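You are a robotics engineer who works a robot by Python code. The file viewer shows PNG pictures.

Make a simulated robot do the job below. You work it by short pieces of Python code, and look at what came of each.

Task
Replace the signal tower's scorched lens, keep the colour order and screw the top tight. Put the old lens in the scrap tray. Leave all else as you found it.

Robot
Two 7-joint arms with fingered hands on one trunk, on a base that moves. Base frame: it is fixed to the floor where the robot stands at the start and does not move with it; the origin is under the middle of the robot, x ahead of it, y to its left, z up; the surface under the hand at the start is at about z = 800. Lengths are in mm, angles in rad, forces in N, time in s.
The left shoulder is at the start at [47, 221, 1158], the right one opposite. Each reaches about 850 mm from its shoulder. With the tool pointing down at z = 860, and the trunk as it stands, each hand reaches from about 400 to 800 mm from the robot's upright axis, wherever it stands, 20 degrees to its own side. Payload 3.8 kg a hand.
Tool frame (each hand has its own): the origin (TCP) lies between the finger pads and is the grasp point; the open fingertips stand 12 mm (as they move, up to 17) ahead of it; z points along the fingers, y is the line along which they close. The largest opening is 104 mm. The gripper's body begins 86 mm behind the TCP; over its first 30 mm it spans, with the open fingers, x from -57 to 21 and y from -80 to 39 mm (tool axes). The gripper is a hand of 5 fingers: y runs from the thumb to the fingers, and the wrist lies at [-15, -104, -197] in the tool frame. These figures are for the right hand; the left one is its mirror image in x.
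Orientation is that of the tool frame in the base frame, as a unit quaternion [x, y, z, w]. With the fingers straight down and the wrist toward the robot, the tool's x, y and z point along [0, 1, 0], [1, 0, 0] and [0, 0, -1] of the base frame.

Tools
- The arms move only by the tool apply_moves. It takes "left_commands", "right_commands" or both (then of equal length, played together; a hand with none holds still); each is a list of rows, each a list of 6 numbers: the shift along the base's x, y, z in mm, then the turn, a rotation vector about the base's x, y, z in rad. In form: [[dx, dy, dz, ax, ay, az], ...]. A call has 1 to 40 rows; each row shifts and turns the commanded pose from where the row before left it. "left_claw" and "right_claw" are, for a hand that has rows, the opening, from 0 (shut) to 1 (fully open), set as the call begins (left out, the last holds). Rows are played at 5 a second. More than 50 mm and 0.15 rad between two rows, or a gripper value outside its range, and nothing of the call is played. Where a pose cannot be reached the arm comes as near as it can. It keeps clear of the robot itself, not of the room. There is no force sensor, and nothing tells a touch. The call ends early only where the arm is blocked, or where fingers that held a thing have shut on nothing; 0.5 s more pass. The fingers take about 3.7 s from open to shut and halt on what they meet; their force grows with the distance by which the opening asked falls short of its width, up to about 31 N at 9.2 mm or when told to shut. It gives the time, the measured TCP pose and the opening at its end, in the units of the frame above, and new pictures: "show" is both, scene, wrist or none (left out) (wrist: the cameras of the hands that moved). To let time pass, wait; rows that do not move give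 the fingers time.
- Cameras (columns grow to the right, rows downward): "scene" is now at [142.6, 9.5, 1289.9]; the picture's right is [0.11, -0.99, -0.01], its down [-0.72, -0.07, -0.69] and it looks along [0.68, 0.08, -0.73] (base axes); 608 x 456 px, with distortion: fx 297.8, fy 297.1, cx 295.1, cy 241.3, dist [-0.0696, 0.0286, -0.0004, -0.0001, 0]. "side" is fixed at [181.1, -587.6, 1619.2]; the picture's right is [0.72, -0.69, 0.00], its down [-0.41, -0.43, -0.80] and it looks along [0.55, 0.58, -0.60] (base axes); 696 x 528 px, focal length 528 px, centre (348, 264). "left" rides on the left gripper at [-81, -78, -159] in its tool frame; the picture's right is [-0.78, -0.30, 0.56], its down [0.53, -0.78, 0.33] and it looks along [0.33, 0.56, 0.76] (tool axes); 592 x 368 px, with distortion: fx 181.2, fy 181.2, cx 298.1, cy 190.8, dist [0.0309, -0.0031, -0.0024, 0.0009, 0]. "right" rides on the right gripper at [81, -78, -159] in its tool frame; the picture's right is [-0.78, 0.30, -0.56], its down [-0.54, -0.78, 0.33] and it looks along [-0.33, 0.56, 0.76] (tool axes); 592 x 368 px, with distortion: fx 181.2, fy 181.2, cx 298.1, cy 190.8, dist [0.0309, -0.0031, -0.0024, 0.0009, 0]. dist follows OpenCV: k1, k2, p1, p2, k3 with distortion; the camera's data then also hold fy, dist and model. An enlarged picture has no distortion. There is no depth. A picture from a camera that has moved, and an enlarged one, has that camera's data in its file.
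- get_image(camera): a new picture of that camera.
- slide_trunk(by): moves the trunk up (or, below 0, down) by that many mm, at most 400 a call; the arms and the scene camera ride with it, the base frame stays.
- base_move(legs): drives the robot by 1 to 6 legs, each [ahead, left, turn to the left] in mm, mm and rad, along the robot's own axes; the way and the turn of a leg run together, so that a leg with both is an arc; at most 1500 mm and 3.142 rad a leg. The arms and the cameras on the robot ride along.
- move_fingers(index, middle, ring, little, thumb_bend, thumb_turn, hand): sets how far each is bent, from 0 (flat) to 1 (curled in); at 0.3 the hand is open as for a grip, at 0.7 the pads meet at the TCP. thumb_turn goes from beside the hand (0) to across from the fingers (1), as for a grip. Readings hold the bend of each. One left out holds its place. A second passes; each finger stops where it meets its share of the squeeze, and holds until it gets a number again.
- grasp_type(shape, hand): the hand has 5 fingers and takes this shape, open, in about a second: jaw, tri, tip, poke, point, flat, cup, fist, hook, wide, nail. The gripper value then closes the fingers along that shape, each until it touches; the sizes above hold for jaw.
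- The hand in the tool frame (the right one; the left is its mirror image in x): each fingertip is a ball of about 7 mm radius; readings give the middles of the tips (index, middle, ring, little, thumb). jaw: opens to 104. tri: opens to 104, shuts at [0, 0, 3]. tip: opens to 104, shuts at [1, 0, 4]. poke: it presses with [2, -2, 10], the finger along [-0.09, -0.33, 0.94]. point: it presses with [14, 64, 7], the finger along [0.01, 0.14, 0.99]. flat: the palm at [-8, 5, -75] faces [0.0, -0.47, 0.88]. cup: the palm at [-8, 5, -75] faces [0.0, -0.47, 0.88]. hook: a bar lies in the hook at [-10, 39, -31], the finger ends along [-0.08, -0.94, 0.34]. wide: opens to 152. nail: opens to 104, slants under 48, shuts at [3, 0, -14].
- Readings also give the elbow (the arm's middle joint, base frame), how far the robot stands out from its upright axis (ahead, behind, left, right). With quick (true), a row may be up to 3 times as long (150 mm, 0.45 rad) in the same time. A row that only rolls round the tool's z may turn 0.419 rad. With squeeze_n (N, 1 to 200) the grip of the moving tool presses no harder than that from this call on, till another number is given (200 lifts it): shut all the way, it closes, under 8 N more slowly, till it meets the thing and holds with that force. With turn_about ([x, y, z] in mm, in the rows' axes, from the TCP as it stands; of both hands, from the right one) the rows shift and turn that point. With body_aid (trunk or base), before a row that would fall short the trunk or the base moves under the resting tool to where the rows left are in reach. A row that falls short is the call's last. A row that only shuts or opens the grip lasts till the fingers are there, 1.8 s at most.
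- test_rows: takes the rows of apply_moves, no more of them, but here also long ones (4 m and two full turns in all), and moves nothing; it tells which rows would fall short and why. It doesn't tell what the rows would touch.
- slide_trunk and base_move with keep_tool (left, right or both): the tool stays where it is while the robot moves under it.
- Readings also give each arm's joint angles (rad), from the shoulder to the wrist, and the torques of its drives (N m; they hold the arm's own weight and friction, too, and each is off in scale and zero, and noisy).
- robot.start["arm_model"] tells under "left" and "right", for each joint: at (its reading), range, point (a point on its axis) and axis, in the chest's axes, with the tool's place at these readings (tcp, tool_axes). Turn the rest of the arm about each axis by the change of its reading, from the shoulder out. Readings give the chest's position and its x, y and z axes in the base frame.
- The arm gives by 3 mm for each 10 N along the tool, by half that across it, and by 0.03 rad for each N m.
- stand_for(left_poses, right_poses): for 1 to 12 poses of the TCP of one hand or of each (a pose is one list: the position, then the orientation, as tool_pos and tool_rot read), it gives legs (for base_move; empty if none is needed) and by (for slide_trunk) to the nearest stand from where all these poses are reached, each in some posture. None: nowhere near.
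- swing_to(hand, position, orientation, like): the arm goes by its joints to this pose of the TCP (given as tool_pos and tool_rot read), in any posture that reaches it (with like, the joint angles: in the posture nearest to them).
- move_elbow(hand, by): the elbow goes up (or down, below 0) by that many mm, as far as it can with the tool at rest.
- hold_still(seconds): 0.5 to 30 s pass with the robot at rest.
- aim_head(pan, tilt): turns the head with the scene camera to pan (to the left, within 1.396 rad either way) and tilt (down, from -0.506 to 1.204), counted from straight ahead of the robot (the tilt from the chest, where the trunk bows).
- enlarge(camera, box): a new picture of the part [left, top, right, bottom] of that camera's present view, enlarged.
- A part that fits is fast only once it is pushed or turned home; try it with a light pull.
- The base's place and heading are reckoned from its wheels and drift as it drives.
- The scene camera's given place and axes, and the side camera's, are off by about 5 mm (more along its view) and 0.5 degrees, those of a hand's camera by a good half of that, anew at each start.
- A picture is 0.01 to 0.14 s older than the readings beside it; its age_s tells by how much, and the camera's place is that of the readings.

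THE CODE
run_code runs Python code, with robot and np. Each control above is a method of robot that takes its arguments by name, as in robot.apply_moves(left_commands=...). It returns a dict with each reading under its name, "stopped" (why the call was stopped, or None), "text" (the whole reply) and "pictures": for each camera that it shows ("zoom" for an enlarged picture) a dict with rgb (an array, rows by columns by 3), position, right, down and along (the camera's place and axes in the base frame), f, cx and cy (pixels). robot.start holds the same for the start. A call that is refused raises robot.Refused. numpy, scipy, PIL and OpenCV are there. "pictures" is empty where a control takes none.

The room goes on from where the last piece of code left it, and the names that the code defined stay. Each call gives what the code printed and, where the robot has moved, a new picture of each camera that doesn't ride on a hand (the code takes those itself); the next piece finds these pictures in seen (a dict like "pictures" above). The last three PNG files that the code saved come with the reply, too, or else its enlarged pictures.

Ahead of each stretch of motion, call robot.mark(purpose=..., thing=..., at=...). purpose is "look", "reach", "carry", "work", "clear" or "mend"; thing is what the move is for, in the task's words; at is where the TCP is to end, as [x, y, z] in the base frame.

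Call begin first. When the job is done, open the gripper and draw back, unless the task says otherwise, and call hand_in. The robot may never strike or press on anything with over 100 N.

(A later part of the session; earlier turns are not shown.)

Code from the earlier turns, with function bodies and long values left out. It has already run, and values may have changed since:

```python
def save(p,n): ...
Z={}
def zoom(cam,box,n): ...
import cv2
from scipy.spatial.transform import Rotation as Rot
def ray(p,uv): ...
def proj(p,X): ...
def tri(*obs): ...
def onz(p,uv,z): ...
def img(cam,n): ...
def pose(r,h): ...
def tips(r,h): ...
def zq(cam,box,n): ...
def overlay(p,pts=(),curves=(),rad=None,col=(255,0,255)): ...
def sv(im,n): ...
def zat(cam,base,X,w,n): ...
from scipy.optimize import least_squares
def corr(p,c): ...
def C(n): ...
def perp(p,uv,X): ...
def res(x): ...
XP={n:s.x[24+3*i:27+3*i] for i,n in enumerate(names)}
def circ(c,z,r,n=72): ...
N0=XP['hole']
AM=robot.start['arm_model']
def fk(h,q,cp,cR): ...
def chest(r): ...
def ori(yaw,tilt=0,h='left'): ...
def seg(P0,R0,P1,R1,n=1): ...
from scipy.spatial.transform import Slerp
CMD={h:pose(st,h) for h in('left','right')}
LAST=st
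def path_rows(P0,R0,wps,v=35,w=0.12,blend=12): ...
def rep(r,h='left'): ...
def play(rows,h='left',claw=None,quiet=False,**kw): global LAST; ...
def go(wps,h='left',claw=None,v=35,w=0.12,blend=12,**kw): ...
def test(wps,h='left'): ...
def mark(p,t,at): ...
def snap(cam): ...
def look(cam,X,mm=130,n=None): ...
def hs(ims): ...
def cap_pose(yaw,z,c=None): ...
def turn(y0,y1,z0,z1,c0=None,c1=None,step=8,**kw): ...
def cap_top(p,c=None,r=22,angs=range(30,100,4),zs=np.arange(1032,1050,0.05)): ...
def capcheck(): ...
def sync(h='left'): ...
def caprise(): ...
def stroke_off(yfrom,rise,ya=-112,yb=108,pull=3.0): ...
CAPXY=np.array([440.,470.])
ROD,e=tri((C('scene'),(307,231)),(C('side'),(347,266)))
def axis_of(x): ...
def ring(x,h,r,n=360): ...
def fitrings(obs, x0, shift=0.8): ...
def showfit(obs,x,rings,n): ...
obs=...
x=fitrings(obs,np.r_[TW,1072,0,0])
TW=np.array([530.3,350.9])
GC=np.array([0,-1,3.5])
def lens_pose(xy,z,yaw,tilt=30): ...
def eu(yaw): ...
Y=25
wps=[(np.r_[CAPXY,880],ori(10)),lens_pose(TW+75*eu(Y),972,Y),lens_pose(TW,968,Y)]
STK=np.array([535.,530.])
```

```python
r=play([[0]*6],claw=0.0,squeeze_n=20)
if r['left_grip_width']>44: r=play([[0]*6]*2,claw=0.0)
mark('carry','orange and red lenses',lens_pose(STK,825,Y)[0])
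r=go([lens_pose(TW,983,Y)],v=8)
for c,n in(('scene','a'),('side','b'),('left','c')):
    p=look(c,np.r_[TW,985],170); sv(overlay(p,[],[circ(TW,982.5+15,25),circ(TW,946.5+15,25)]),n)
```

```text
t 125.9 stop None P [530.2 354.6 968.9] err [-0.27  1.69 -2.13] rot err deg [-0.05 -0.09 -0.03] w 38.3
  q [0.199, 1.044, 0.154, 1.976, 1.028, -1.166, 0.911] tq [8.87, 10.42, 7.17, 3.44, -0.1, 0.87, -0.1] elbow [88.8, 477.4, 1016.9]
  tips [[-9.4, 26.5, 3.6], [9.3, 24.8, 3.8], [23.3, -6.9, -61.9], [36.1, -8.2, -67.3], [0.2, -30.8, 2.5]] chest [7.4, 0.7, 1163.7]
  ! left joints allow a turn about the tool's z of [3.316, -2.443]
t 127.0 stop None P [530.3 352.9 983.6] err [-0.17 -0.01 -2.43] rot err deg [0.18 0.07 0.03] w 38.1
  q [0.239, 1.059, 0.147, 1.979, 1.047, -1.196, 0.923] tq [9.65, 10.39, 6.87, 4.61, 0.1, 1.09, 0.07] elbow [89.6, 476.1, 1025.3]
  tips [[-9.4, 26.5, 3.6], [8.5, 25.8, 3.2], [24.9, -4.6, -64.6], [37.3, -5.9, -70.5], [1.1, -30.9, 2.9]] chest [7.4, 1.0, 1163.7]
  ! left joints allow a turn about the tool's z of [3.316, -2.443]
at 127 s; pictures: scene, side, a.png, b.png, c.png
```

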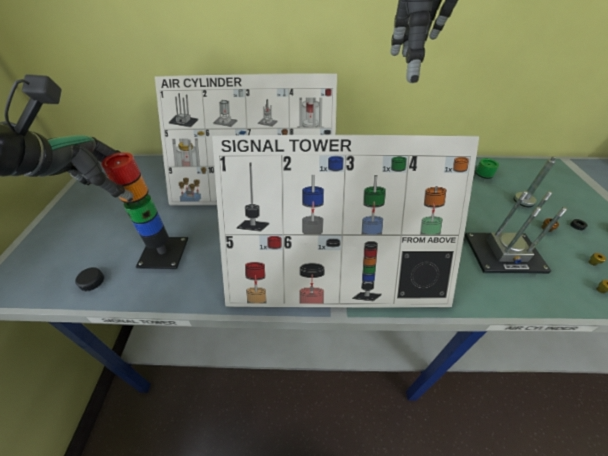

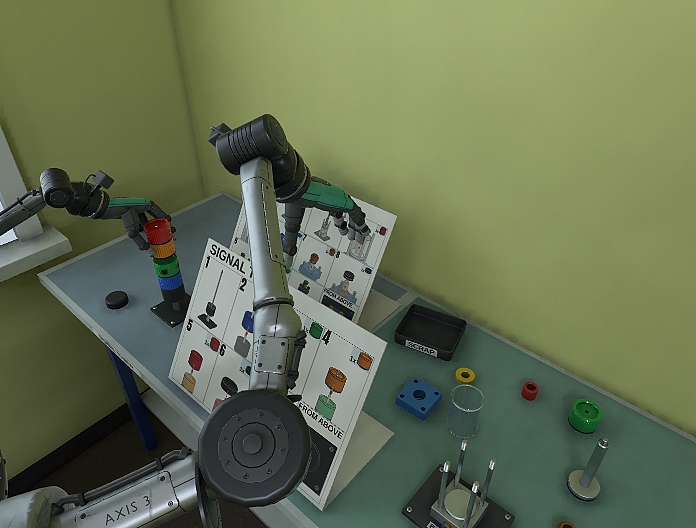

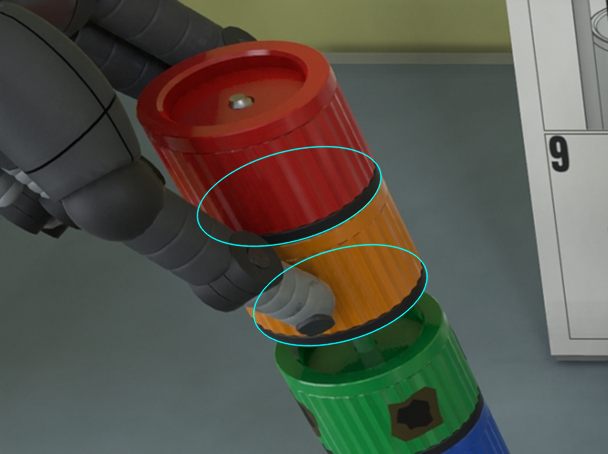

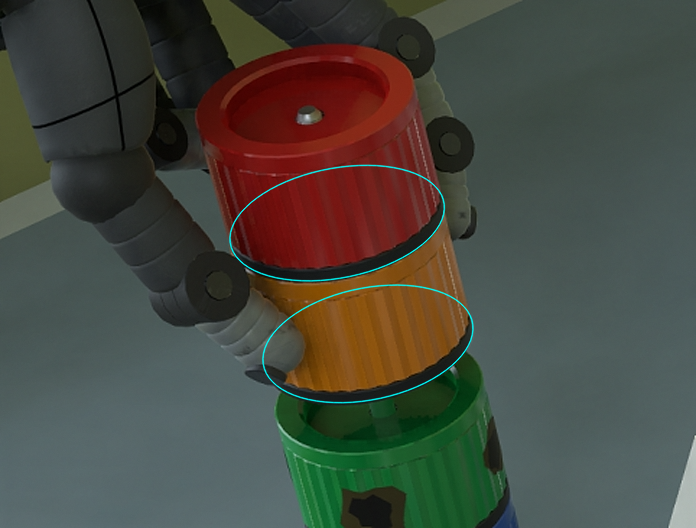

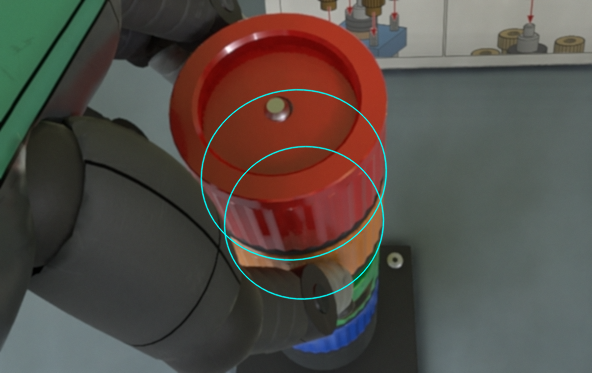

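```python
r=go([lens_pose(TW,1072,Y)],v=14)
for c,n in(('scene','a'),('side','b'),('left','c')):
    p=look(c,np.r_[TW,1070],170); sv(overlay(p,[ROD],[circ(TW,982.5+104,25),circ(TW,946.5+104,25),circ(TW,1018.5+104,25)]),n)
```

```text
t 129.3 stop None P [ 530.1  353.8 1077.2] err [-0.37  0.89  2.17] rot err deg [-0.05 -0.09 -0.03] w 38.0
  q [0.546, 1.166, 0.045, 1.948, 1.185, -1.358, 0.972] tq [10.06, 9.69, 7.25, 2.03, -0.07, 0.95, -0.09] elbow [118.9, 490.9, 1065.1]
  tips [[-9.4, 26.5, 3.6], [9.1, 25.3, 4.4], [25.0, -5.0, -65.7], [37.3, -5.9, -70.5], [-1.5, -30.2, 3.2]] chest [8.1, 0.4, 1161.6]
  ! left joints allow a turn about the tool's z of [2.269, -2.618]
at 129 s; pictures: scene, side, a.png, b.png, c.png
```

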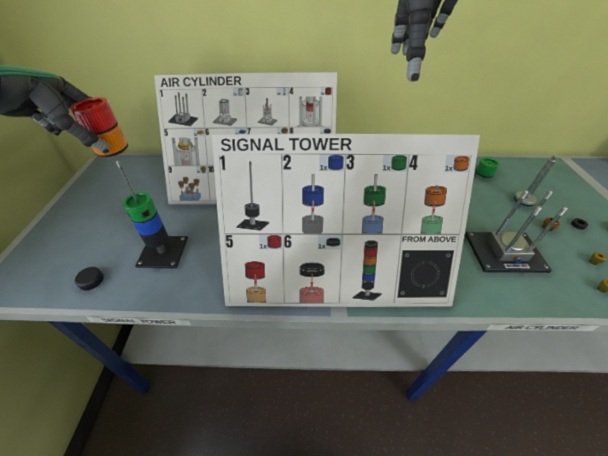

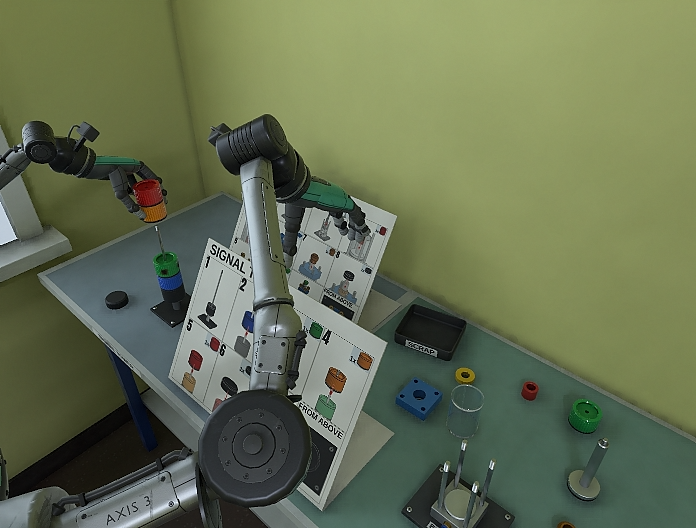

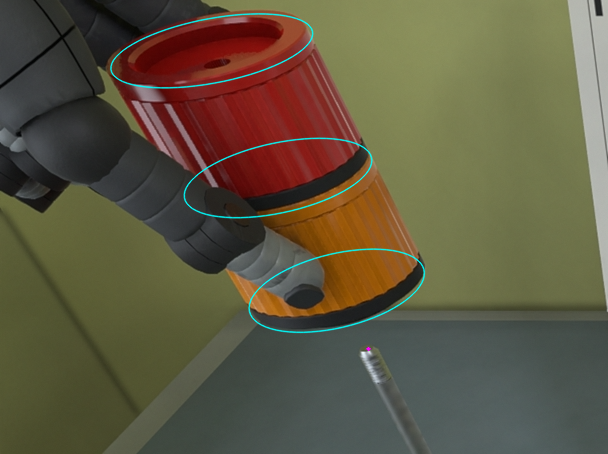

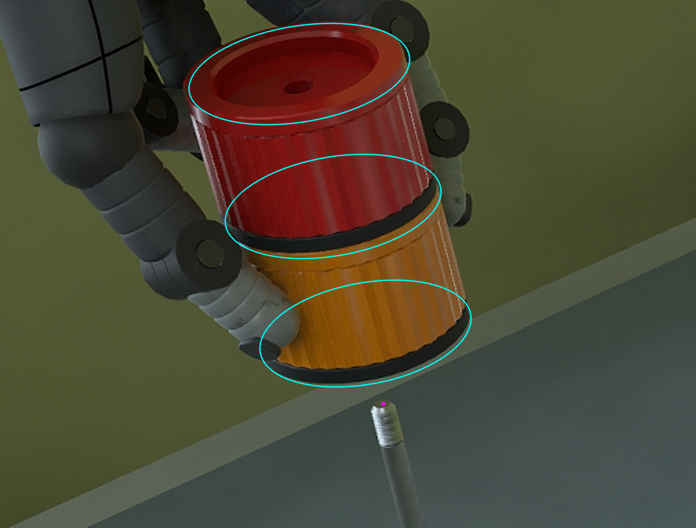

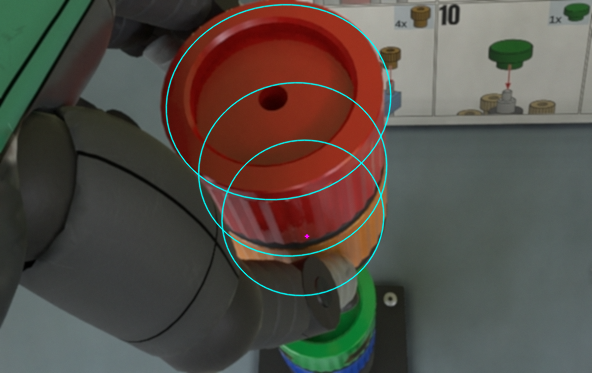

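```python
r=go([lens_pose([533,480],1050,Y),lens_pose(STK,930,Y),lens_pose(STK,832,Y)],v=28,blend=25,quiet=True)
assert not r['stopped']
r=go([lens_pose(STK,824.3,Y)],v=5)
mark('clear','orange and red lenses',lens_pose(STK,900,Y)[0])
r=play([[0]*6],claw=0.78)
for c,n in(('scene','a'),('side','b'),('left','c')):
    p=look(c,np.r_[STK,840],170); sv(overlay(p,[],[circ(STK,z,25) for z in(803.5,839.5,875.5)]),n)
```

```text
t 134.0 stop None P [534.8 532.7 827.3] err [-0.37  0.69 -0.03] rot err deg [0.03 0.03 0.02] w 36.8
  q [0.232, 0.874, 0.246, 1.29, 1.251, -0.981, 0.122] tq [8.66, 12.91, 6.42, 6.0, 0.52, 0.93, 0.01] elbow [92.7, 449.3, 981.4]
  tips [[-9.4, 26.5, 3.6], [8.4, 25.0, 4.7], [25.0, -5.0, -65.7], [37.3, -5.9, -70.5], [0.1, -31.1, 2.8]] chest [8.1, 0.5, 1161.6]
  ! left joints allow a turn about the tool's z of [0.873, -1.92]
t 135.8 stop None P [535.  532.8 826.9] err [-0.17  0.79 -0.43] rot err deg [-0.14 -0.03 -0.05] w 82.7
  q [0.234, 0.874, 0.244, 1.286, 1.251, -0.981, 0.12] tq [8.48, 12.88, 6.02, 5.47, 0.49, 0.73, -0.08] elbow [96.5, 452.3, 980.4]
  tips [[-8.7, 47.4, 4.1], [9.0, 47.7, 4.5], [24.4, -5.9, -56.2], [37.2, -8.6, -62.7], [0.5, -48.0, 2.8]] chest [8.1, 0.4, 1161.6]
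  ! left joints allow a turn about the tool's z of [0.873, -1.92]
at 136 s; pictures: scene, side, a.png, b.png, c.png
```

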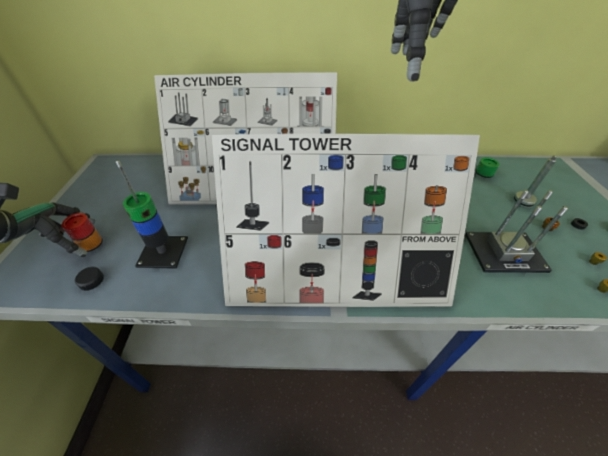

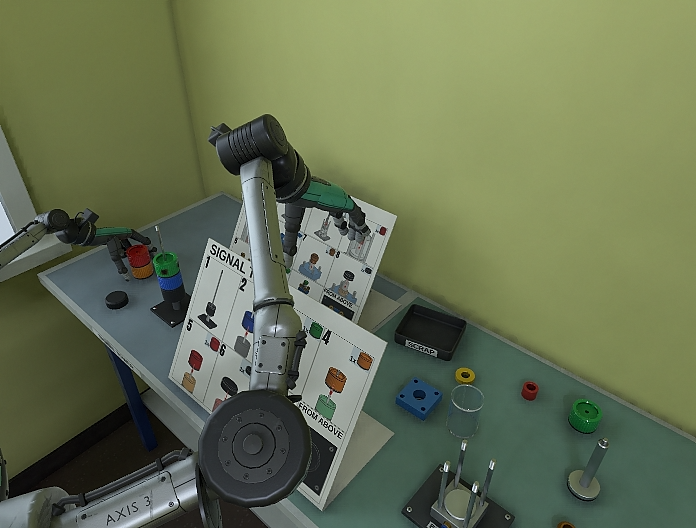

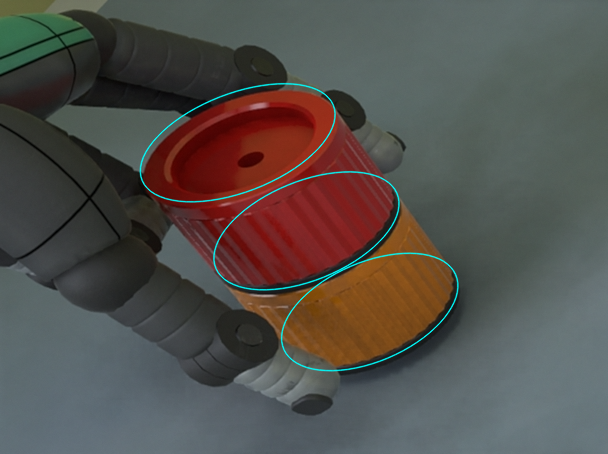

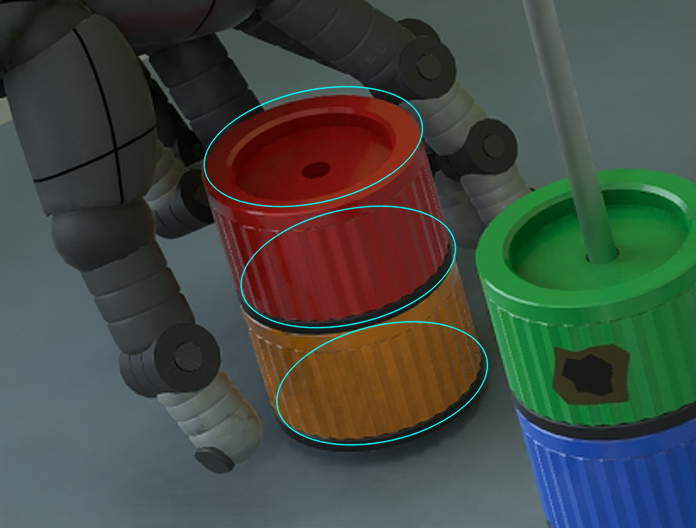

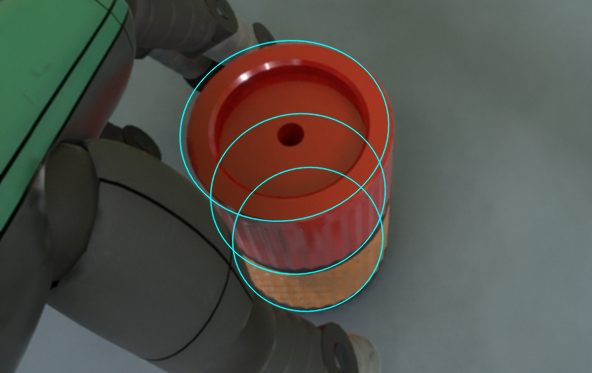

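```python
STKH,e=tri((C('scene'),(251,159)),(C('side'),(316,169)),(C('left'),(291,134))); print('stack hole',STKH,e)
wps=[lens_pose(STK,915,Y),lens_pose(TW+75*eu(Y),936,Y),lens_pose(TW,932,Y)]
mark('reach','scorched lens',wps[-1][0])
r=go(wps,v=28,blend=15)
for c,n in(('scene','a'),('side','b'),('left','c')):
    p=look(c,np.r_[TW,975],220); sv(overlay(p,tips(LAST,'left')[[0,1,4]],[circ(TW,910.5,25),circ(TW,946.5,25)]),n)
```

```text
stack hole [534.01 528.55 870.01] [0.5, 0.4, 0.9]
t 138.9 stop None P [531.4 355.1 935.1] err [0.93 2.19 0.07] rot err deg [-0.14 -0.03 -0.05] w 83.0
  q [0.166, 0.934, 0.164, 1.957, 0.949, -1.154, 0.846] tq [8.84, 9.27, 6.64, 4.18, -0.14, 0.99, -0.07] elbow [84.2, 459.6, 988.5]
  tips [[-8.7, 47.4, 4.1], [9.0, 47.7, 4.5], [24.4, -5.9, -56.2], [35.0, -8.3, -61.8], [0.5, -48.0, 2.8]] chest [8.1, 0.1, 1163.8]
  ! left joints allow a turn about the tool's z of [3.316, -2.443]
at 139 s; pictures: scene, side, a.png, b.png, c.png
```

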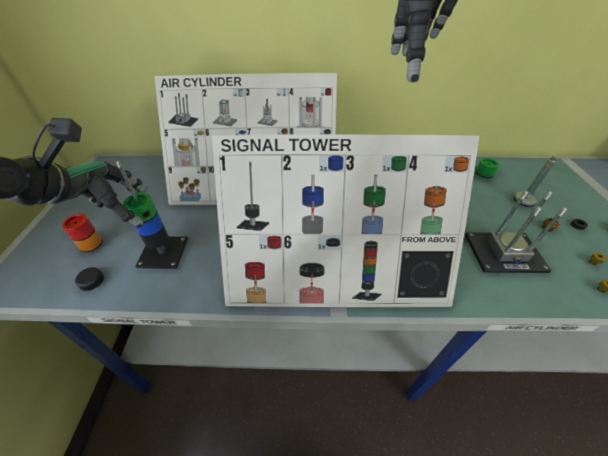

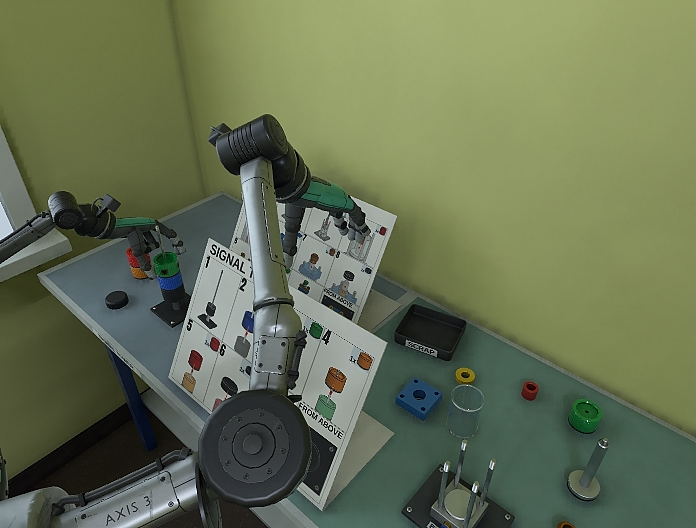

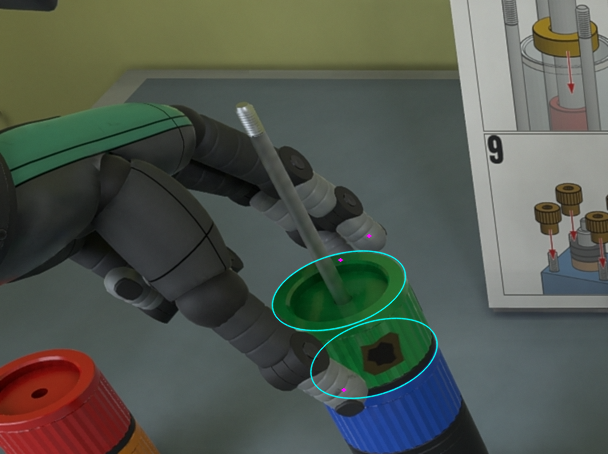

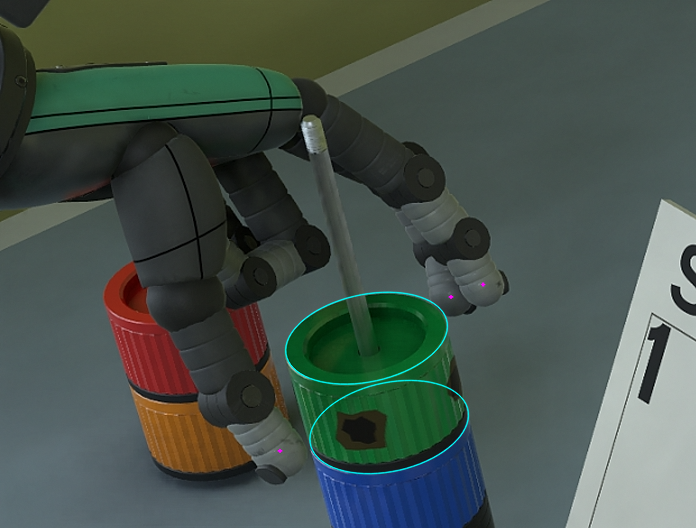

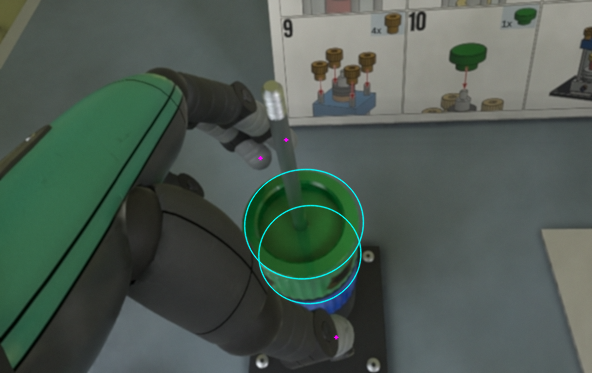

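```python
r=play([[0]*6],claw=0.0,squeeze_n=20)
if r['left_grip_width']>44: r=play([[0]*6]*2,claw=0.0)
mark('carry','scorched lens',[875,-125,830])
r=go([lens_pose(TW,1072,Y)],v=15)
for c,n in(('side','a'),):
    p=look(c,np.r_[TW,1000],330); save(p,n+'.png')
mark('look','way to the scrap tray',CMD['left'][0])
r=robot.aim_head(pan=-1.0,tilt=0.75); LAST=r; print(r['stands out'])
print([onz(C('l0'),(545,325),z) for z in (500,600,700,800)])
```

```text
t 141.5 stop None P [531.7 355.3 934.8] err [ 1.23  2.39 -0.23] rot err deg [-0.05 -0.09 -0.03] w 38.5
  q [0.166, 0.932, 0.162, 1.957, 0.949, -1.154, 0.846] tq [8.58, 10.03, 6.56, 4.6, 0.05, 0.91, -0.03] elbow [84.2, 459.6, 988.5]
  tips [[-7.7, 23.6, 3.6], [9.6, 24.3, 4.2], [24.7, -6.7, -61.5], [35.7, -7.2, -67.5], [-0.5, -32.5, 3.1]] chest [8.2, 0.2, 1163.8]
  ! left joints allow a turn about the tool's z of [3.316, -2.443]
t 144.4 stop None P [ 529.7  354.  1075. ] err [-0.77  1.09 -0.03] rot err deg [ 0.04 -0.01 -0.14] w 37.7
  q [0.548, 1.089, 0.086, 1.95, 1.134, -1.419, 0.942] tq [9.26, 9.02, 7.27, 2.67, -0.14, 1.01, -0.08] elbow [128.2, 478.4, 1050.1]
  tips [[-7.9, 24.0, 4.6], [9.6, 24.3, 4.2], [24.9, -5.5, -64.1], [37.0, -6.5, -71.3], [-1.2, -31.7, 3.2]] chest [8.1, 0.1, 1164.2]
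  ! left joints allow a turn about the tool's z of [2.269, -2.618]
[671.0, 324.0, 555.0, 407.0]
[array([121.76,  87.83, 500.  ]), array([144.15, 104.77, 600.  ]), array([166.54, 121.72, 700.  ]), array([188.94, 138.66, 800.  ])]
at 146 s; pictures: scene, side, a.png
```

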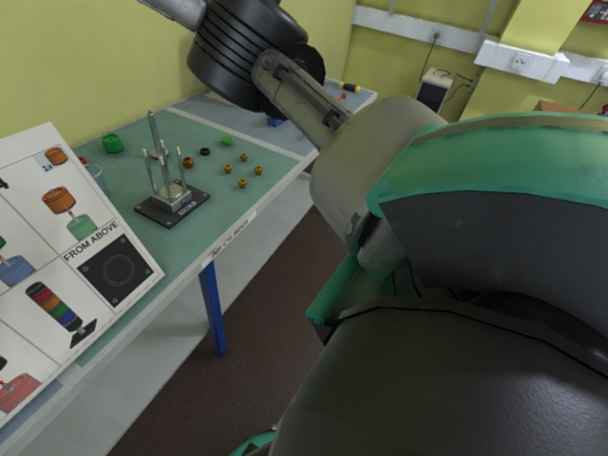

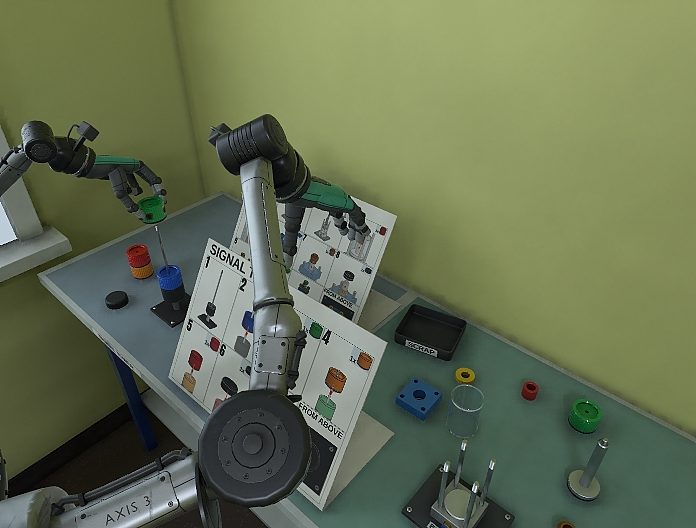

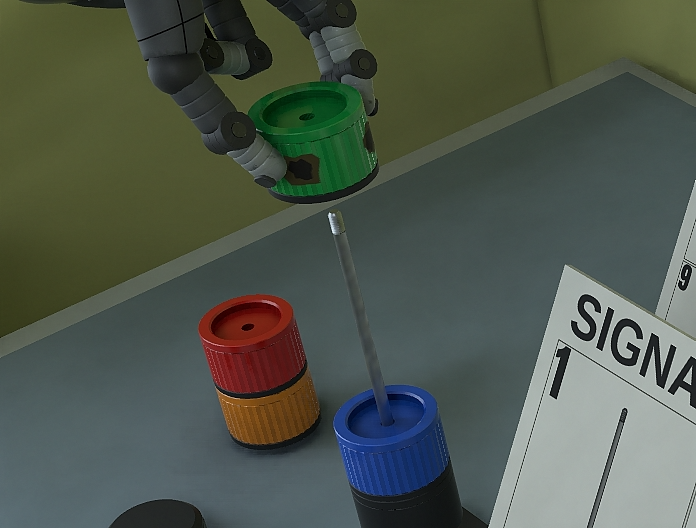

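```python
b=snap('scene')
for uv,z in [((378,94),799),((320,150),799),((348,250),0),((322,345),0),((275,430),0),((555,103),799),((555,103),500),((555,103),1000),((435,110),500),((310,205),200),((222,355),0)]: print(uv,onz(b,uv,z))
zq('scene',[320,0,608,170],'u1'); save(Z['u1'],'a.png')
sv(hs([snap('left')['rgb'],snap('right')['rgb']]),'b')
zq('scene',[60,70,330,270],'u2'); save(Z['u2'],'c.png')
```

```text
(378, 94) [  519.9  -1520.32   799.  ]
(320, 150) [ 463.11 -869.45  799.  ]
(348, 250) [  355.53 -1293.41     0.  ]
(322, 345) [ 188.48 -690.33    0.  ]
(275, 430) [ 164.26 -291.35    0.  ]
(555, 103) [ -262.13 -2322.13   799.  ]
(555, 103) [ -482.02 -3698.73   500.  ]
(555, 103) [ -114.31 -1396.73  1000.  ]
(435, 110) [  351.08 -2484.98   500.  ]
(310, 205) [  645.81 -1274.14   200.  ]
(222, 355) [ 518.53 -391.49    0.  ]
at 146 s; pictures: a.png, b.png, c.png
```

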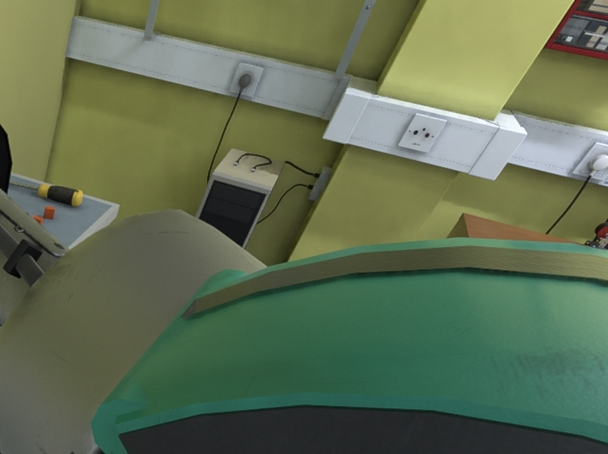

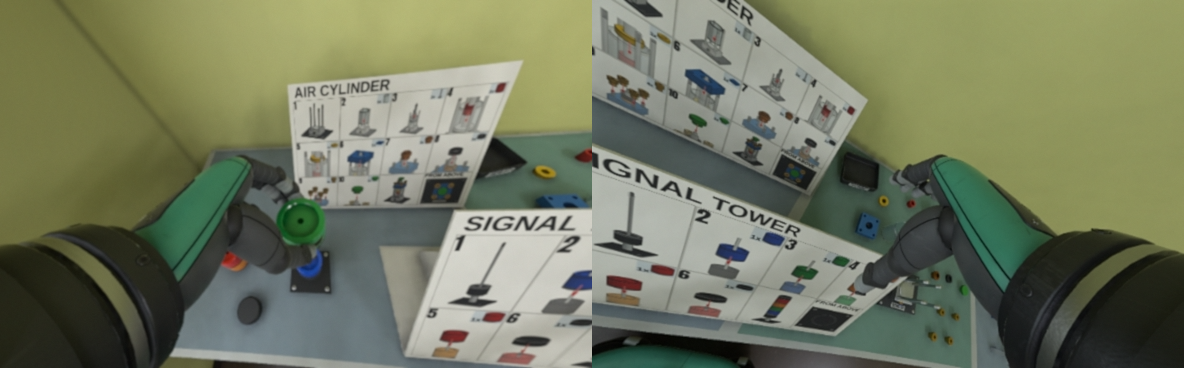

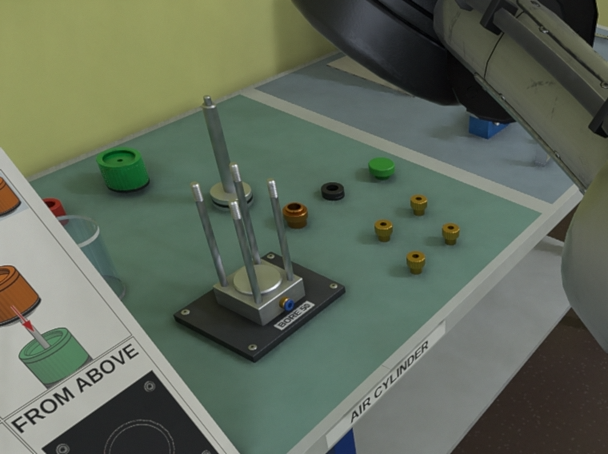

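```python
LO,HI=np.array(AM['left']['range']).T
def jac(q,cp,cR):
    m=AM['left']; R=np.eye(3); t=np.zeros(3); ps=[];ax=[]
    for i in range(7):
        p=np.array(m['point'][i]); a=np.array(m['axis'][i]); a/=np.linalg.norm(a); ps.append(R@p+t); ax.append(R@a)
        Ri=cv2.Rodrigues(a*(q[i]-m['at'][i]))[0]; t=t+R@(p-Ri@p); R=R@Ri
    T=R@np.array(m['tcp'])+t; ps=np.array(ps+[T])@cR.T+cp; ax=np.array(ax)@cR.T
    return ps,cR@R@np.array(m['tool_axes']).T,np.vstack([np.cross(ax,ps[7]-ps[:7]).T/300,ax.T])
def ik(q,P,R,cp,cR,it=25):
    q=np.array(q,float)
    for _ in range(it):
        ps,M,J=jac(q,cp,cR); e=np.r_[(P-ps[7])/300,(R*Rot.from_matrix(M).inv()).as_rotvec()]
        if np.linalg.norm(e)<1e-3: break
        dq=J.T@np.linalg.solve(J@J.T+1e-3*np.eye(6),e)
        bad=((q+dq<LO)|(q+dq>HI))
        if bad.any():
            J[:,bad]=0; dq=J.T@np.linalg.solve(J@J.T+1e-3*np.eye(6),e)
        q=np.clip(q+np.clip(dq,-.2,.2),LO,HI)
    return q,np.linalg.norm(e)*300,ps
def quad(a,b,c,d,n=25):
    u=np.linspace(0,1,n)[:,None,None]; v=np.linspace(0,1,n)[None,:,None]; a,b,c,d=map(np.array,(a,b,c,d))
    return ((a*(1-u)+b*u)*(1-v)+(d*(1-u)+c*u)*v).reshape(-1,3)
def cyl(c,r,z1): return np.vstack([circ(c,z,r,12) for z in np.linspace(800,z1,8)])
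OBS={'sheet1':quad([412,178,800],[454,-245,800],[603,-228,1068],[556,184,1068]),'sheet2':quad([686,409,800],[735,-15,800],[873,-1,1068],[822,408,1069]),
'glass':cyl([761,-296],28,875),'rods':np.vstack([cyl(XP[k],4,951) for k in('rbl','rbr','rfl','rfr')]),'piston':np.vstack([cyl([789,-509],8,933),cyl([789,-509],25,815)])}
print('glass',tri((C('d2'),(339,418)),(C('r1'),(385,318))),onz(C('d2'),(339,418),875))
def sd(X,a,b):
    t=np.clip((X-a)@(b-a)/max((b-a)@(b-a),1e-9),0,1); return np.linalg.norm(X-a-t[:,None]*(b-a),axis=1).min()
def clear(ps,P,R):
    T=lambda v:P+R.apply(v)
    caps={'upper':(ps[1],ps[3],55),'elbow':(ps[3],ps[3],70),'fore':(ps[4],ps[5],38),'wrist':(ps[5],ps[6],48),'hand':(ps[6],T([15,-50,-125]),42),'palm':(T([20,-50,-115]),T([20,25,-85]),38),'fing':(T([0,40,-70]),T([0,50,0]),20),'thumb':(T([0,-50,-70]),T([0,-48,0]),16),'little':(T([40,25,-50]),T([40,-10,-60]),20),'cam':(T([-85,-85,-170]),T([-85,-85,-170]),38)}
    return sorted((round(sd(X,a,b)-r),k,o) for k,(a,b,r) in caps.items() for o,X in OBS.items())[0]
def simpath(q,P,R,wps,cp,cR,verbose=True):
    worst=(999,); me=0
    for p1,r1 in wps:
        p1=np.array(p1,float); n=int(max(np.linalg.norm(p1-P)/30,(r1*R.inv()).magnitude()/.12))+1; sl=Slerp([0,1],Rot.concatenate([R,r1])); w=(999,)
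        for u in np.linspace(0,1,n+1)[1:]:
            p=P+(p1-P)*u; q,e,ps=ik(q,p,sl(u),cp,cR); w=min(w,clear(ps,p,sl(u))); me=max(me,e)
        P,R=p1,r1; worst=min(worst,w)
        if verbose: print('   ',P,'q',q,'e',round(e,1),'elbow',ps[3].round(),'wrist',ps[5].round(),w)
    return q,worst,me
cp,cR=chest(LAST); q=np.array(LAST['left_joint angles'])
CARRY=(np.array([490,360,1150.]),ori(95,30))
qc,_,_=simpath(q,*CMD['left'],[CARRY],cp,cR)
def at_stand(b):
    Rb=Rot.from_euler('z',b[2],degrees=True); o=np.array([b[0],b[1],0.])
    return Rb.apply(cp)+o,Rb.as_matrix()@cR,Rb.apply(CARRY[0])+o,Rb*CARRY[1]
TR=np.array([880.,-122.]); NL=N0[:2]
for b in [(190,-680,-30),(200,-640,-30),(200,-600,-20),(200,-620,-40),(220,-560,0)]:
  for yt in(110,125):
    c2,R2,P,R=at_stand(b); print(b,yt)
    simpath(qc,P,R,[lens_pose([880,-160],1000,yt),lens_pose(TR,900,yt),lens_pose(TR,828,yt),lens_pose(TR,900,yt),lens_pose([905,-300],960,95),lens_pose(NL,900,60),lens_pose(NL,825,60)],c2,R2)
```

```text
.67 -447.04  828.03] q [ 1.93  1.34 -2.33  1.75  0.59 -1.09  2.63] e 0.0 elbow [ 569. -275. 1160.] wrist [ 762. -482.  991.] (-5, 'wrist', 'piston')
(200, -640, -30) 125
    [ 877.99 -160.18 1003.03] q [ 1.93  1.56 -1.79  1.35  0.79 -1.83  2.56] e 0.0 elbow [ 526. -236. 1160.] wrist [ 846. -310. 1166.] (51, 'elbow', 'sheet1')
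    [ 877.99 -122.18  903.03] q [ 1.78  1.54 -1.94  1.22  0.89 -1.54  2.68] e 0.0 elbow [ 530. -239. 1152.] wrist [ 846. -272. 1066.] (29, 'fore', 'sheet1')
    [ 877.99 -122.18  831.03] q [ 1.63  1.43 -2.05  1.11  1.01 -1.35  2.8 ] e 0.0 elbow [ 552. -258. 1141.] wrist [ 846. -272.  994.] (21, 'fore', 'sheet1')
    [ 877.99 -122.18  903.03] q [ 1.79  1.54 -1.95  1.22  0.89 -1.54  2.68] e 0.0 elbow [ 530. -239. 1152.] wrist [ 846. -272. 1066.] (22, 'fore', 'sheet1')
    [ 903.17 -299.16  963.03] q [ 1.89  1.56 -1.85  1.7   0.77 -1.62  2.52] e 0.0 elbow [ 525. -236. 1157.] wrist [ 801. -413. 1126.] (29, 'fore', 'sheet1')
    [ 910.67 -447.04  903.03] q [ 1.8   1.48 -1.94  1.85  0.66 -1.24  2.39] e 0.0 elbow [ 544. -251. 1154.] wrist [ 762. -482. 1066.] (37, 'elbow', 'sheet1')
    [ 910.67 -447.04  828.03] q [ 1.67  1.38 -2.03  1.75  0.56 -1.12  2.58] e 0.0 elbow [ 563. -269. 1144.] wrist [ 762. -482.  991.] (-5, 'wrist', 'piston')
(200, -600, -20) 110
    [ 878.01 -159.66 1003.03] q [ 2.06  1.34 -1.98  1.46  0.87 -1.69  2.53] e 0.0 elbow [ 501. -179. 1181.] wrist [ 809. -296. 1166.] (73, 'fore', 'sheet1')
    [ 878.01 -121.66  903.03] q [ 1.88  1.34 -2.07  1.36  0.87 -1.44  2.63] e 0.0 elbow [ 504. -179. 1162.] wrist [ 809. -258. 1066.] (27, 'fore', 'sheet1')
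    [ 878.01 -121.66  831.03] q [ 1.73  1.24 -2.13  1.25  0.91 -1.28  2.76] e 0.0 elbow [ 523. -197. 1147.] wrist [ 809. -258.  994.] (3, 'fore', 'sheet1')
    [ 878.01 -121.66  903.03] q [ 1.89  1.34 -2.08  1.36  0.88 -1.44  2.63] e 0.0 elbow [ 504. -179. 1163.] wrist [ 809. -258. 1066.] (10, 'fore', 'sheet1')
    [ 903.17 -299.16  963.03] q [ 1.97  1.14 -2.01  1.57  0.91 -1.6   2.64] e 0.0 elbow [ 542. -218. 1186.] wrist [ 801. -413. 1126.] (33, 'fore', 'sheet1')
    [ 910.67 -447.04  903.03] q [ 1.87  1.04 -2.05  1.69  0.76 -1.24  2.5 ] e 0.0 elbow [ 562. -243. 1175.] wrist [ 762. -482. 1066.] (44, 'palm', 'piston')
    [ 910.67 -447.04  828.03] q [ 1.73  0.96 -2.1   1.59  0.67 -1.13  2.63] e 0.0 elbow [ 574. -262. 1150.] wrist [ 762. -482.  991.] (-5, 'wrist', 'piston')
(200, -600, -20) 125
    [ 877.99 -160.18 1003.03] q [ 2.01  1.18 -1.99  1.27  0.98 -1.81  2.7 ] e 0.0 elbow [ 534. -209. 1190.] wrist [ 846. -310. 1166.] (69, 'elbow', 'sheet1')
    [ 877.99 -122.18  903.03] q [ 1.82  1.18 -2.05  1.16  1.01 -1.57  2.77] e 0.0 elbow [ 537. -211. 1162.] wrist [ 846. -272. 1066.] (41, 'fore', 'sheet1')
    [ 877.99 -122.18  831.03] q [ 1.65  1.09 -2.07  1.04  1.07 -1.42  2.85] e 0.0 elbow [ 553. -230. 1137.] wrist [ 846. -272.  994.] (16, 'elbow', 'sheet1')
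    [ 877.99 -122.18  903.03] q [ 1.82  1.18 -2.05  1.16  1.01 -1.57  2.77] e 0.0 elbow [ 537. -211. 1162.] wrist [ 846. -272. 1066.] (26, 'elbow', 'sheet1')
    [ 903.17 -299.16  963.03] q [ 1.97  1.14 -2.01  1.57  0.91 -1.6   2.64] e 0.0 elbow [ 542. -218. 1186.] wrist [ 801. -413. 1126.] (44, 'fore', 'sheet1')
    [ 910.67 -447.04  903.03] q [ 1.87  1.04 -2.06  1.69  0.76 -1.24  2.5 ] e 0.0 elbow [ 562. -243. 1175.] wrist [ 762. -482. 1066.] (44, 'palm', 'piston')
    [ 910.67 -447.04  828.03] q [ 1.73  0.96 -2.1   1.59  0.67 -1.13  2.63] e 0.0 elbow [ 575. -262. 1150.] wrist [ 762. -482.  991.] (-5, 'wrist', 'piston')
(200, -620, -40) 110
    [ 878.01 -159.66 1003.03] q [ 1.71  1.98 -1.56  1.63  0.76 -1.67  2.4 ] e 0.0 elbow [ 491. -210. 1159.] wrist [ 809. -296. 1166.] (24, 'elbow', 'sheet1')
    [ 878.01 -121.66  903.03] q [ 1.67  1.96 -1.82  1.51  0.77 -1.38  2.54] e 0.0 elbow [ 495. -212. 1154.] wrist [ 809. -258. 1066.] (18, 'fore', 'sheet1')
    [ 878.01 -121.66  831.03] q [ 1.65  1.85 -2.03  1.4   0.8  -1.22  2.7 ] e 0.0 elbow [ 520. -224. 1149.] wrist [ 809. -258.  994.] (0, 'fore', 'sheet1')
    [ 878.01 -121.66  903.03] q [ 1.68  1.96 -1.82  1.51  0.77 -1.39  2.54] e 0.0 elbow [ 495. -212. 1154.] wrist [ 809. -258. 1066.] (4, 'fore', 'sheet1')
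    [ 903.17 -299.16  963.03] q [ 1.71  1.83 -1.67  1.81  0.75 -1.64  2.53] e 0.0 elbow [ 529. -229. 1156.] wrist [ 801. -413. 1126.] (21, 'fore', 'sheet1')
    [ 910.67 -447.04  903.03] q [ 1.64  1.74 -1.79  1.96  0.63 -1.27  2.41] e 0.0 elbow [ 551. -244. 1154.] wrist [ 762. -482. 1066.] (32, 'elbow', 'sheet1')
    [ 910.67 -447.04  828.03] q [ 1.54  1.63 -1.92  1.86  0.52 -1.14  2.61] e 0.0 elbow [ 573. -262. 1148.] wrist [ 762. -482.  991.] (-5, 'wrist', 'piston')
(200, -620, -40) 125
    [ 877.99 -160.18 1003.03] q [ 1.5   1.84 -1.41  1.48  0.86 -1.81  2.61] e 0.0 elbow [ 527. -229. 1174.] wrist [ 846. -310. 1166.] (-3, 'elbow', 'sheet1')
    [ 877.99 -122.18  903.03] q [ 1.43  1.81 -1.66  1.35  0.94 -1.51  2.74] e 0.0 elbow [ 535. -233. 1168.] wrist [ 846. -272. 1066.] (41, 'fore', 'sheet1')
    [ 877.99 -122.18  831.03] q [ 1.36  1.69 -1.82  1.25  1.01 -1.34  2.86] e 0.0 elbow [ 560. -250. 1155.] wrist [ 846. -272.  994.] (30, 'elbow', 'sheet1')
    [ 877.99 -122.18  903.03] q [ 1.44  1.81 -1.66  1.35  0.93 -1.51  2.73] e 0.0 elbow [ 535. -233. 1167.] wrist [ 846. -272. 1066.] (32, 'fore', 'sheet1')
    [ 903.17 -299.16  963.03] q [ 1.48  1.83 -1.49  1.81  0.8  -1.61  2.57] e 0.0 elbow [ 531. -230. 1172.] wrist [ 801. -413. 1126.] (42, 'fore', 'sheet1')
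    [ 910.67 -447.04  903.03] q [ 1.41  1.73 -1.59  1.96  0.65 -1.25  2.44] e 0.0 elbow [ 554. -246. 1164.] wrist [ 762. -482. 1066.] (39, 'elbow', 'sheet1')
    [ 910.67 -447.04  828.03] q [ 1.32  1.63 -1.71  1.86  0.53 -1.14  2.62] e 0.0 elbow [ 575. -263. 1151.] wrist [ 762. -482.  991.] (-5, 'wrist', 'piston')
(220, -560, 0) 110
    [ 878.01 -159.66 1003.03] q [ 1.91  0.7  -1.9   1.22  1.01 -1.66  2.59] e 0.0 elbow [ 506. -172. 1200.] wrist [ 809. -296. 1166.] (88, 'fore', 'sheet1')
    [ 878.01 -121.66  903.03] q [ 1.74  0.72 -1.95  1.13  0.95 -1.46  2.65] e 0.0 elbow [ 506. -168. 1159.] wrist [ 809. -258. 1066.] (28, 'fore', 'sheet1')
    [ 878.01 -121.66  831.03] q [ 1.61  0.64 -1.97  1.01  0.93 -1.35  2.72] e 0.0 elbow [ 515. -185. 1125.] wrist [ 809. -258.  994.] (-12, 'fore', 'sheet1')
    [ 878.01 -121.66  903.03] q [ 1.74  0.72 -1.95  1.13  0.95 -1.46  2.65] e 0.0 elbow [ 506. -168. 1159.] wrist [ 809. -258. 1066.] (1, 'fore', 'sheet1')
    [ 903.17 -299.16  963.03] q [ 1.83  0.49 -1.89  1.24  0.98 -1.58  2.62] e 0.0 elbow [ 537. -225. 1186.] wrist [ 801. -413. 1126.] (34, 'fore', 'sheet1')
    [ 910.67 -447.04  903.03] q [ 1.75  0.4  -1.93  1.34  0.84 -1.22  2.44] e 0.0 elbow [ 548. -251. 1164.] wrist [ 762. -482. 1066.] (43, 'elbow', 'sheet1')
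    [ 910.67 -447.04  828.03] q [ 1.62  0.34 -1.98  1.23  0.76 -1.12  2.52] e 0.0 elbow [ 551. -268. 1126.] wrist [ 762. -482.  991.] (-5, 'wrist', 'piston')
(220, -560, 0) 125
    [ 877.99 -160.18 1003.03] q [ 1.86  0.53 -1.89  0.94  1.07 -1.78  2.7 ] e 0.1 elbow [ 532. -216. 1193.] wrist [ 846. -310. 1166.] (73, 'elbow', 'sheet1')
    [ 877.99 -122.18  903.03] q [ 1.69  0.54 -1.92  0.84  1.04 -1.59  2.73] e 0.0 elbow [ 532. -213. 1146.] wrist [ 846. -272. 1066.] (31, 'fore', 'sheet1')
    [ 877.99 -122.18  831.03] q [ 1.54  0.44 -1.93  0.66  1.04 -1.47  2.75] e 0.0 elbow [ 538. -239. 1106.] wrist [ 846. -272.  994.] (2, 'fore', 'sheet1')
    [ 877.99 -122.18  903.03] q [ 1.69  0.54 -1.92  0.84  1.04 -1.59  2.73] e 0.0 elbow [ 532. -213. 1147.] wrist [ 846. -272. 1066.] (8, 'fore', 'sheet1')
    [ 903.17 -299.16  963.03] q [ 1.84  0.49 -1.9   1.24  0.99 -1.58  2.63] e 0.0 elbow [ 537. -226. 1187.] wrist [ 801. -413. 1126.] (36, 'fore', 'sheet1')
    [ 910.67 -447.04  903.03] q [ 1.76  0.4  -1.94  1.34  0.85 -1.21  2.44] e 0.0 elbow [ 548. -252. 1165.] wrist [ 762. -482. 1066.] (44, 'elbow', 'sheet1')
    [ 910.67 -447.04  828.03] q [ 1.63  0.33 -1.99  1.23  0.76 -1.12  2.52] e 0.0 elbow [ 551. -269. 1127.] wrist [ 762. -482.  991.] (-5, 'wrist', 'piston')
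at 146 s; pictures: none, as the robot has not moved
```

```python
def swivels(q,P,R,c2,R2):
    out=[]
    q0,e,ps=ik(q,P,R,c2,R2,80)
    if e>1: return out
    for sg in(1,-1):
        q=q0.copy(); pn=None
        for i in range(22):
            ps,M,J=jac(q,c2,R2); n=np.linalg.svd(J)[2][-1]
            n=n*sg*np.sign(n[2]) if pn is None else n*np.sign(n@pn); pn=n
            q1,e,ps=ik(np.clip(q+0.2*n,LO,HI),P,R,c2,R2)
            if e>1 or np.linalg.norm(q1-q)<.05: break
            q=q1; d=ps[5]-ps[1]; d/=np.linalg.norm(d); l=np.cross([0,0,1],d); l/=np.linalg.norm(l); up=np.cross(d,l); v=ps[3]-ps[1]
            out.append((round(np.degrees(np.arctan2(v@up,v@l))),clear(ps,P,R),round(q[3],2),round(q[6],2)))
    return sorted(out)
qs=[1.63,1.43,-2.05,1.11,1.01,-1.35,2.8]
for b in [(200,-700,-30),(210,-740,-35),(220,-760,-35),(200,-740,-45),(220,-780,-45)]:
    c2,R2,P,R=at_stand(b); print(b)
    for nm,ps_,qq in [('tray110',lens_pose(TR,828,110),qs),('tray120',lens_pose(TR,828,120),qs),('lens15',lens_pose(NL,825,15),[1.67,1.38,-2.03,1.75,.56,-1.12,2.0])]:
        o=[s for s in swivels(qq,*ps_,c2,R2) if -20<s[0]<100]
        print('  ',nm,[(s[0],s[1][0]) for s in o[::2]],min([s[1] for s in o]) if o else None,o[0][2:] if o else None,o[-1][2:] if o else None)
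def swiv(r):
    ps,_,_=jac(np.array(r),cp,cR); d=ps[5]-ps[1]; d/=np.linalg.norm(d); l=np.cross([0,0,1],d); l/=np.linalg.norm(l); up=np.cross(d,l); v=ps[3]-ps[1]; return round(np.degrees(np.arctan2(v@up,v@l)))
print([swiv(x) for x in ([-0.702,2.529,0.733,1.405,1.761,-1.834,2.34],[0.232,0.874,0.246,1.29,1.251,-0.981,0.122],LAST['left_joint angles'],qc)],qc)
```

```text
(200, -700, -30)
   tray110 [(27, 7), (27, 8), (28, 9), (28, 9), (28, 10), (28, 10), (29, 11), (29, 12), (31, 15), (41, 32), (60, 58), (78, 58), (95, 58)] (7, 'fore', 'sheet1') (np.float64(1.11), np.float64(2.55)) (np.float64(1.11), np.float64(2.71))
   tray120 [(-11, 16), (4, 9), (13, 11), (18, 15), (22, 18), (24, 22), (27, 25), (32, 32), (36, 39)] (9, 'fore', 'sheet1') (np.float64(0.99), np.float64(2.4)) (np.float64(0.99), np.float64(2.67))
   lens15 [(15, 25), (18, 28), (21, 32), (23, 34), (24, 36), (26, 39), (28, 43), (31, 50), (40, 52), (53, 52), (71, 52), (90, 52)] (25, 'fore', 'sheet1') (np.float64(1.52), np.float64(0.96)) (np.float64(1.52), np.float64(1.47))
(210, -740, -35)
   tray110 [(-16, 29), (2, 21), (17, 21), (27, 29), (36, 40), (40, 47), (45, 53), (49, 58), (55, 58), (64, 58), (77, 58), (92, 58)] (20, 'fore', 'sheet1') (np.float64(1.04), np.float64(2.14)) (np.float64(1.04), np.float64(2.61))
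   tray120 [(28, 49), (32, 53), (35, 57), (37, 59), (38, 61), (40, 61), (42, 61), (45, 61), (51, 62), (65, 62), (82, 61), (98, 61)] (49, 'fore', 'sheet1') (np.float64(0.93), np.float64(2.54)) (np.float64(0.93), np.float64(2.55))
   lens15 [(-18, 20), (-2, 46), (10, 49), (19, 52), (26, 52), (33, 52), (37, 52), (39, 52)] (20, 'fore', 'rods') (np.float64(1.51), np.float64(0.53)) (np.float64(1.51), np.float64(-0.26))
(220, -760, -35)
   tray110 [(-18, 43), (0, 33), (16, 32), (27, 39), (38, 51), (43, 58), (48, 58), (53, 58), (60, 58), (68, 58), (81, 58), (95, 58)] (31, 'fore', 'sheet1') (np.float64(1.0), np.float64(2.08)) (np.float64(1.0), np.float64(2.54))
   tray120 [(27, 58), (32, 61), (37, 61), (40, 61), (42, 61), (44, 61), (46, 61), (50, 61), (58, 61), (71, 61), (87, 61)] (58, 'fore', 'sheet1') (np.float64(0.9), np.float64(2.49)) (np.float64(0.9), np.float64(2.52))
   lens15 [(37, 52), (39, 52), (42, 52), (45, 52), (48, 52), (53, 52), (63, 52), (74, 52), (89, 52)] (52, 'thumb', 'piston') (np.float64(1.51), np.float64(3.0)) (np.float64(1.51), np.float64(1.54))
(200, -740, -45)
   tray110 [(-16, 49), (3, 39), (21, 41), (44, 58), (55, 58), (65, 58), (73, 58), (81, 58), (90, 58), (99, 58)] (38, 'fore', 'sheet1') (np.float64(0.97), np.float64(2.08)) (np.float64(0.97), np.float64(2.46))
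   tray120 [(-17, 42), (2, 58), (19, 59), (41, 61), (51, 61), (58, 61), (65, 61), (71, 61), (78, 61), (86, 61), (96, 61)] (42, 'elbow', 'rods') (np.float64(0.86), np.float64(2.21)) (np.float64(0.86), np.float64(2.48))
   lens15 [(35, 52), (38, 52), (41, 52), (45, 52), (48, 52), (53, 52), (63, 52), (73, 52), (83, 52), (97, 52)] (52, 'thumb', 'piston') (np.float64(1.49), np.float64(3.0)) (np.float64(1.5), np.float64(1.55))
(220, -780, -45)
   tray110 [(-19, 40), (1, 58), (21, 58), (47, 58), (61, 58), (72, 58), (80, 58), (88, 58), (94, 58)] (40, 'fore', 'rods') (np.float64(0.86), np.float64(1.97)) (np.float64(0.86), np.float64(2.29))
   tray120 [(-11, 49), (8, 61), (27, 61), (51, 61), (62, 61), (70, 61), (76, 61), (82, 61), (87, 61), (93, 61)] (49, 'elbow', 'rods') (np.float64(0.76), np.float64(2.16)) (np.float64(0.75), np.float64(2.34))
   lens15 [(32, 52), (37, 52), (42, 52), (48, 52), (53, 52), (61, 52), (69, 52), (79, 52), (90, 52)] (52, 'thumb', 'piston') (np.float64(1.46), np.float64(2.87)) (np.float64(1.46), np.float64(1.57))
[37, -41, -38, 2] [ 2.29  1.17 -1.76  2.05  1.12 -2.    2.46]
at 146 s; pictures: none, as the robot has not moved
```

```python
CARRY=(np.array([520,420,1140.]),ori(85,30))
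test([CARRY])
mark('carry','scorched lens',[880,-122,831])
r=go([lens_pose(TW,1095,Y+5),CARRY],v=30)
cp,cR=chest(LAST); q=np.array(LAST['left_joint angles'])
def drive_check(legs,b0=None):
    b=np.array(LAST['robot x, y, heading'],float); cp,cR=chest(LAST); q=np.array(LAST['left_joint angles']); P,R=pose(LAST,'left')
    ps=jac(q,cp,cR)[0]; Rb0=Rot.from_euler('z',b[2]); o0=np.r_[b[:2],0]; out=[]
    for L in legs:
        for i in range(10):
            th=b[2]+L[2]/20; b=b+np.array([np.cos(th)*L[0]-np.sin(th)*L[1],np.sin(th)*L[0]+np.cos(th)*L[1],L[2]])/10
            D=Rot.from_euler('z',b[2])*Rb0.inv(); T=lambda X:D.apply(X-o0)+np.r_[b[:2],0]
            out.append((clear(T(ps),T(P),D*R),round(np.linalg.norm(b[:2]-[520,-400])-324)))
    print('end',b[:2],np.degrees(b[2]),min(out),'leg',min(o[1] for o in out))
OBS['tower']=np.vstack([cyl(TW,3,1030),cyl(TW,25,911)])
drive_check([[463,-646,-0.7]]); drive_check([[70,-480,0],[229,-210,-0.7]])
save(snap('left'),'a.png')
```

```text
every row is in reach
t 148.8 stop None P [ 520.5  420.9 1140.7] err [0.5 0.9 0.7] rot err deg [0.14 0.06 0.05] w 36.4
  q [1.192, 1.133, -0.52, 1.96, 0.66, -2.012, 1.885] tq [10.86, 4.27, 6.74, 1.41, -0.83, 0.34, -0.08] elbow [179.5, 479.0, 1114.4]
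  tips [[-8.3, 25.0, 4.5], [9.3, 23.0, 4.6], [24.9, -5.5, -64.1], [37.0, -6.5, -71.3], [-0.8, -31.8, 3.6]] chest [8.2, 0.2, 1163.9]
  ! left joints allow a turn about the tool's z of [1.396, 0.0]
end [ 210.68 -752.2 ] -40.04974987964454 ((-22, 'elbow', 'sheet1'), 12) leg 7
end [ 211.78 -752.24] -40.04974987964454 ((18, 'elbow', 'sheet1'), 89) leg 85
at 149 s; pictures: scene, side, a.png
```

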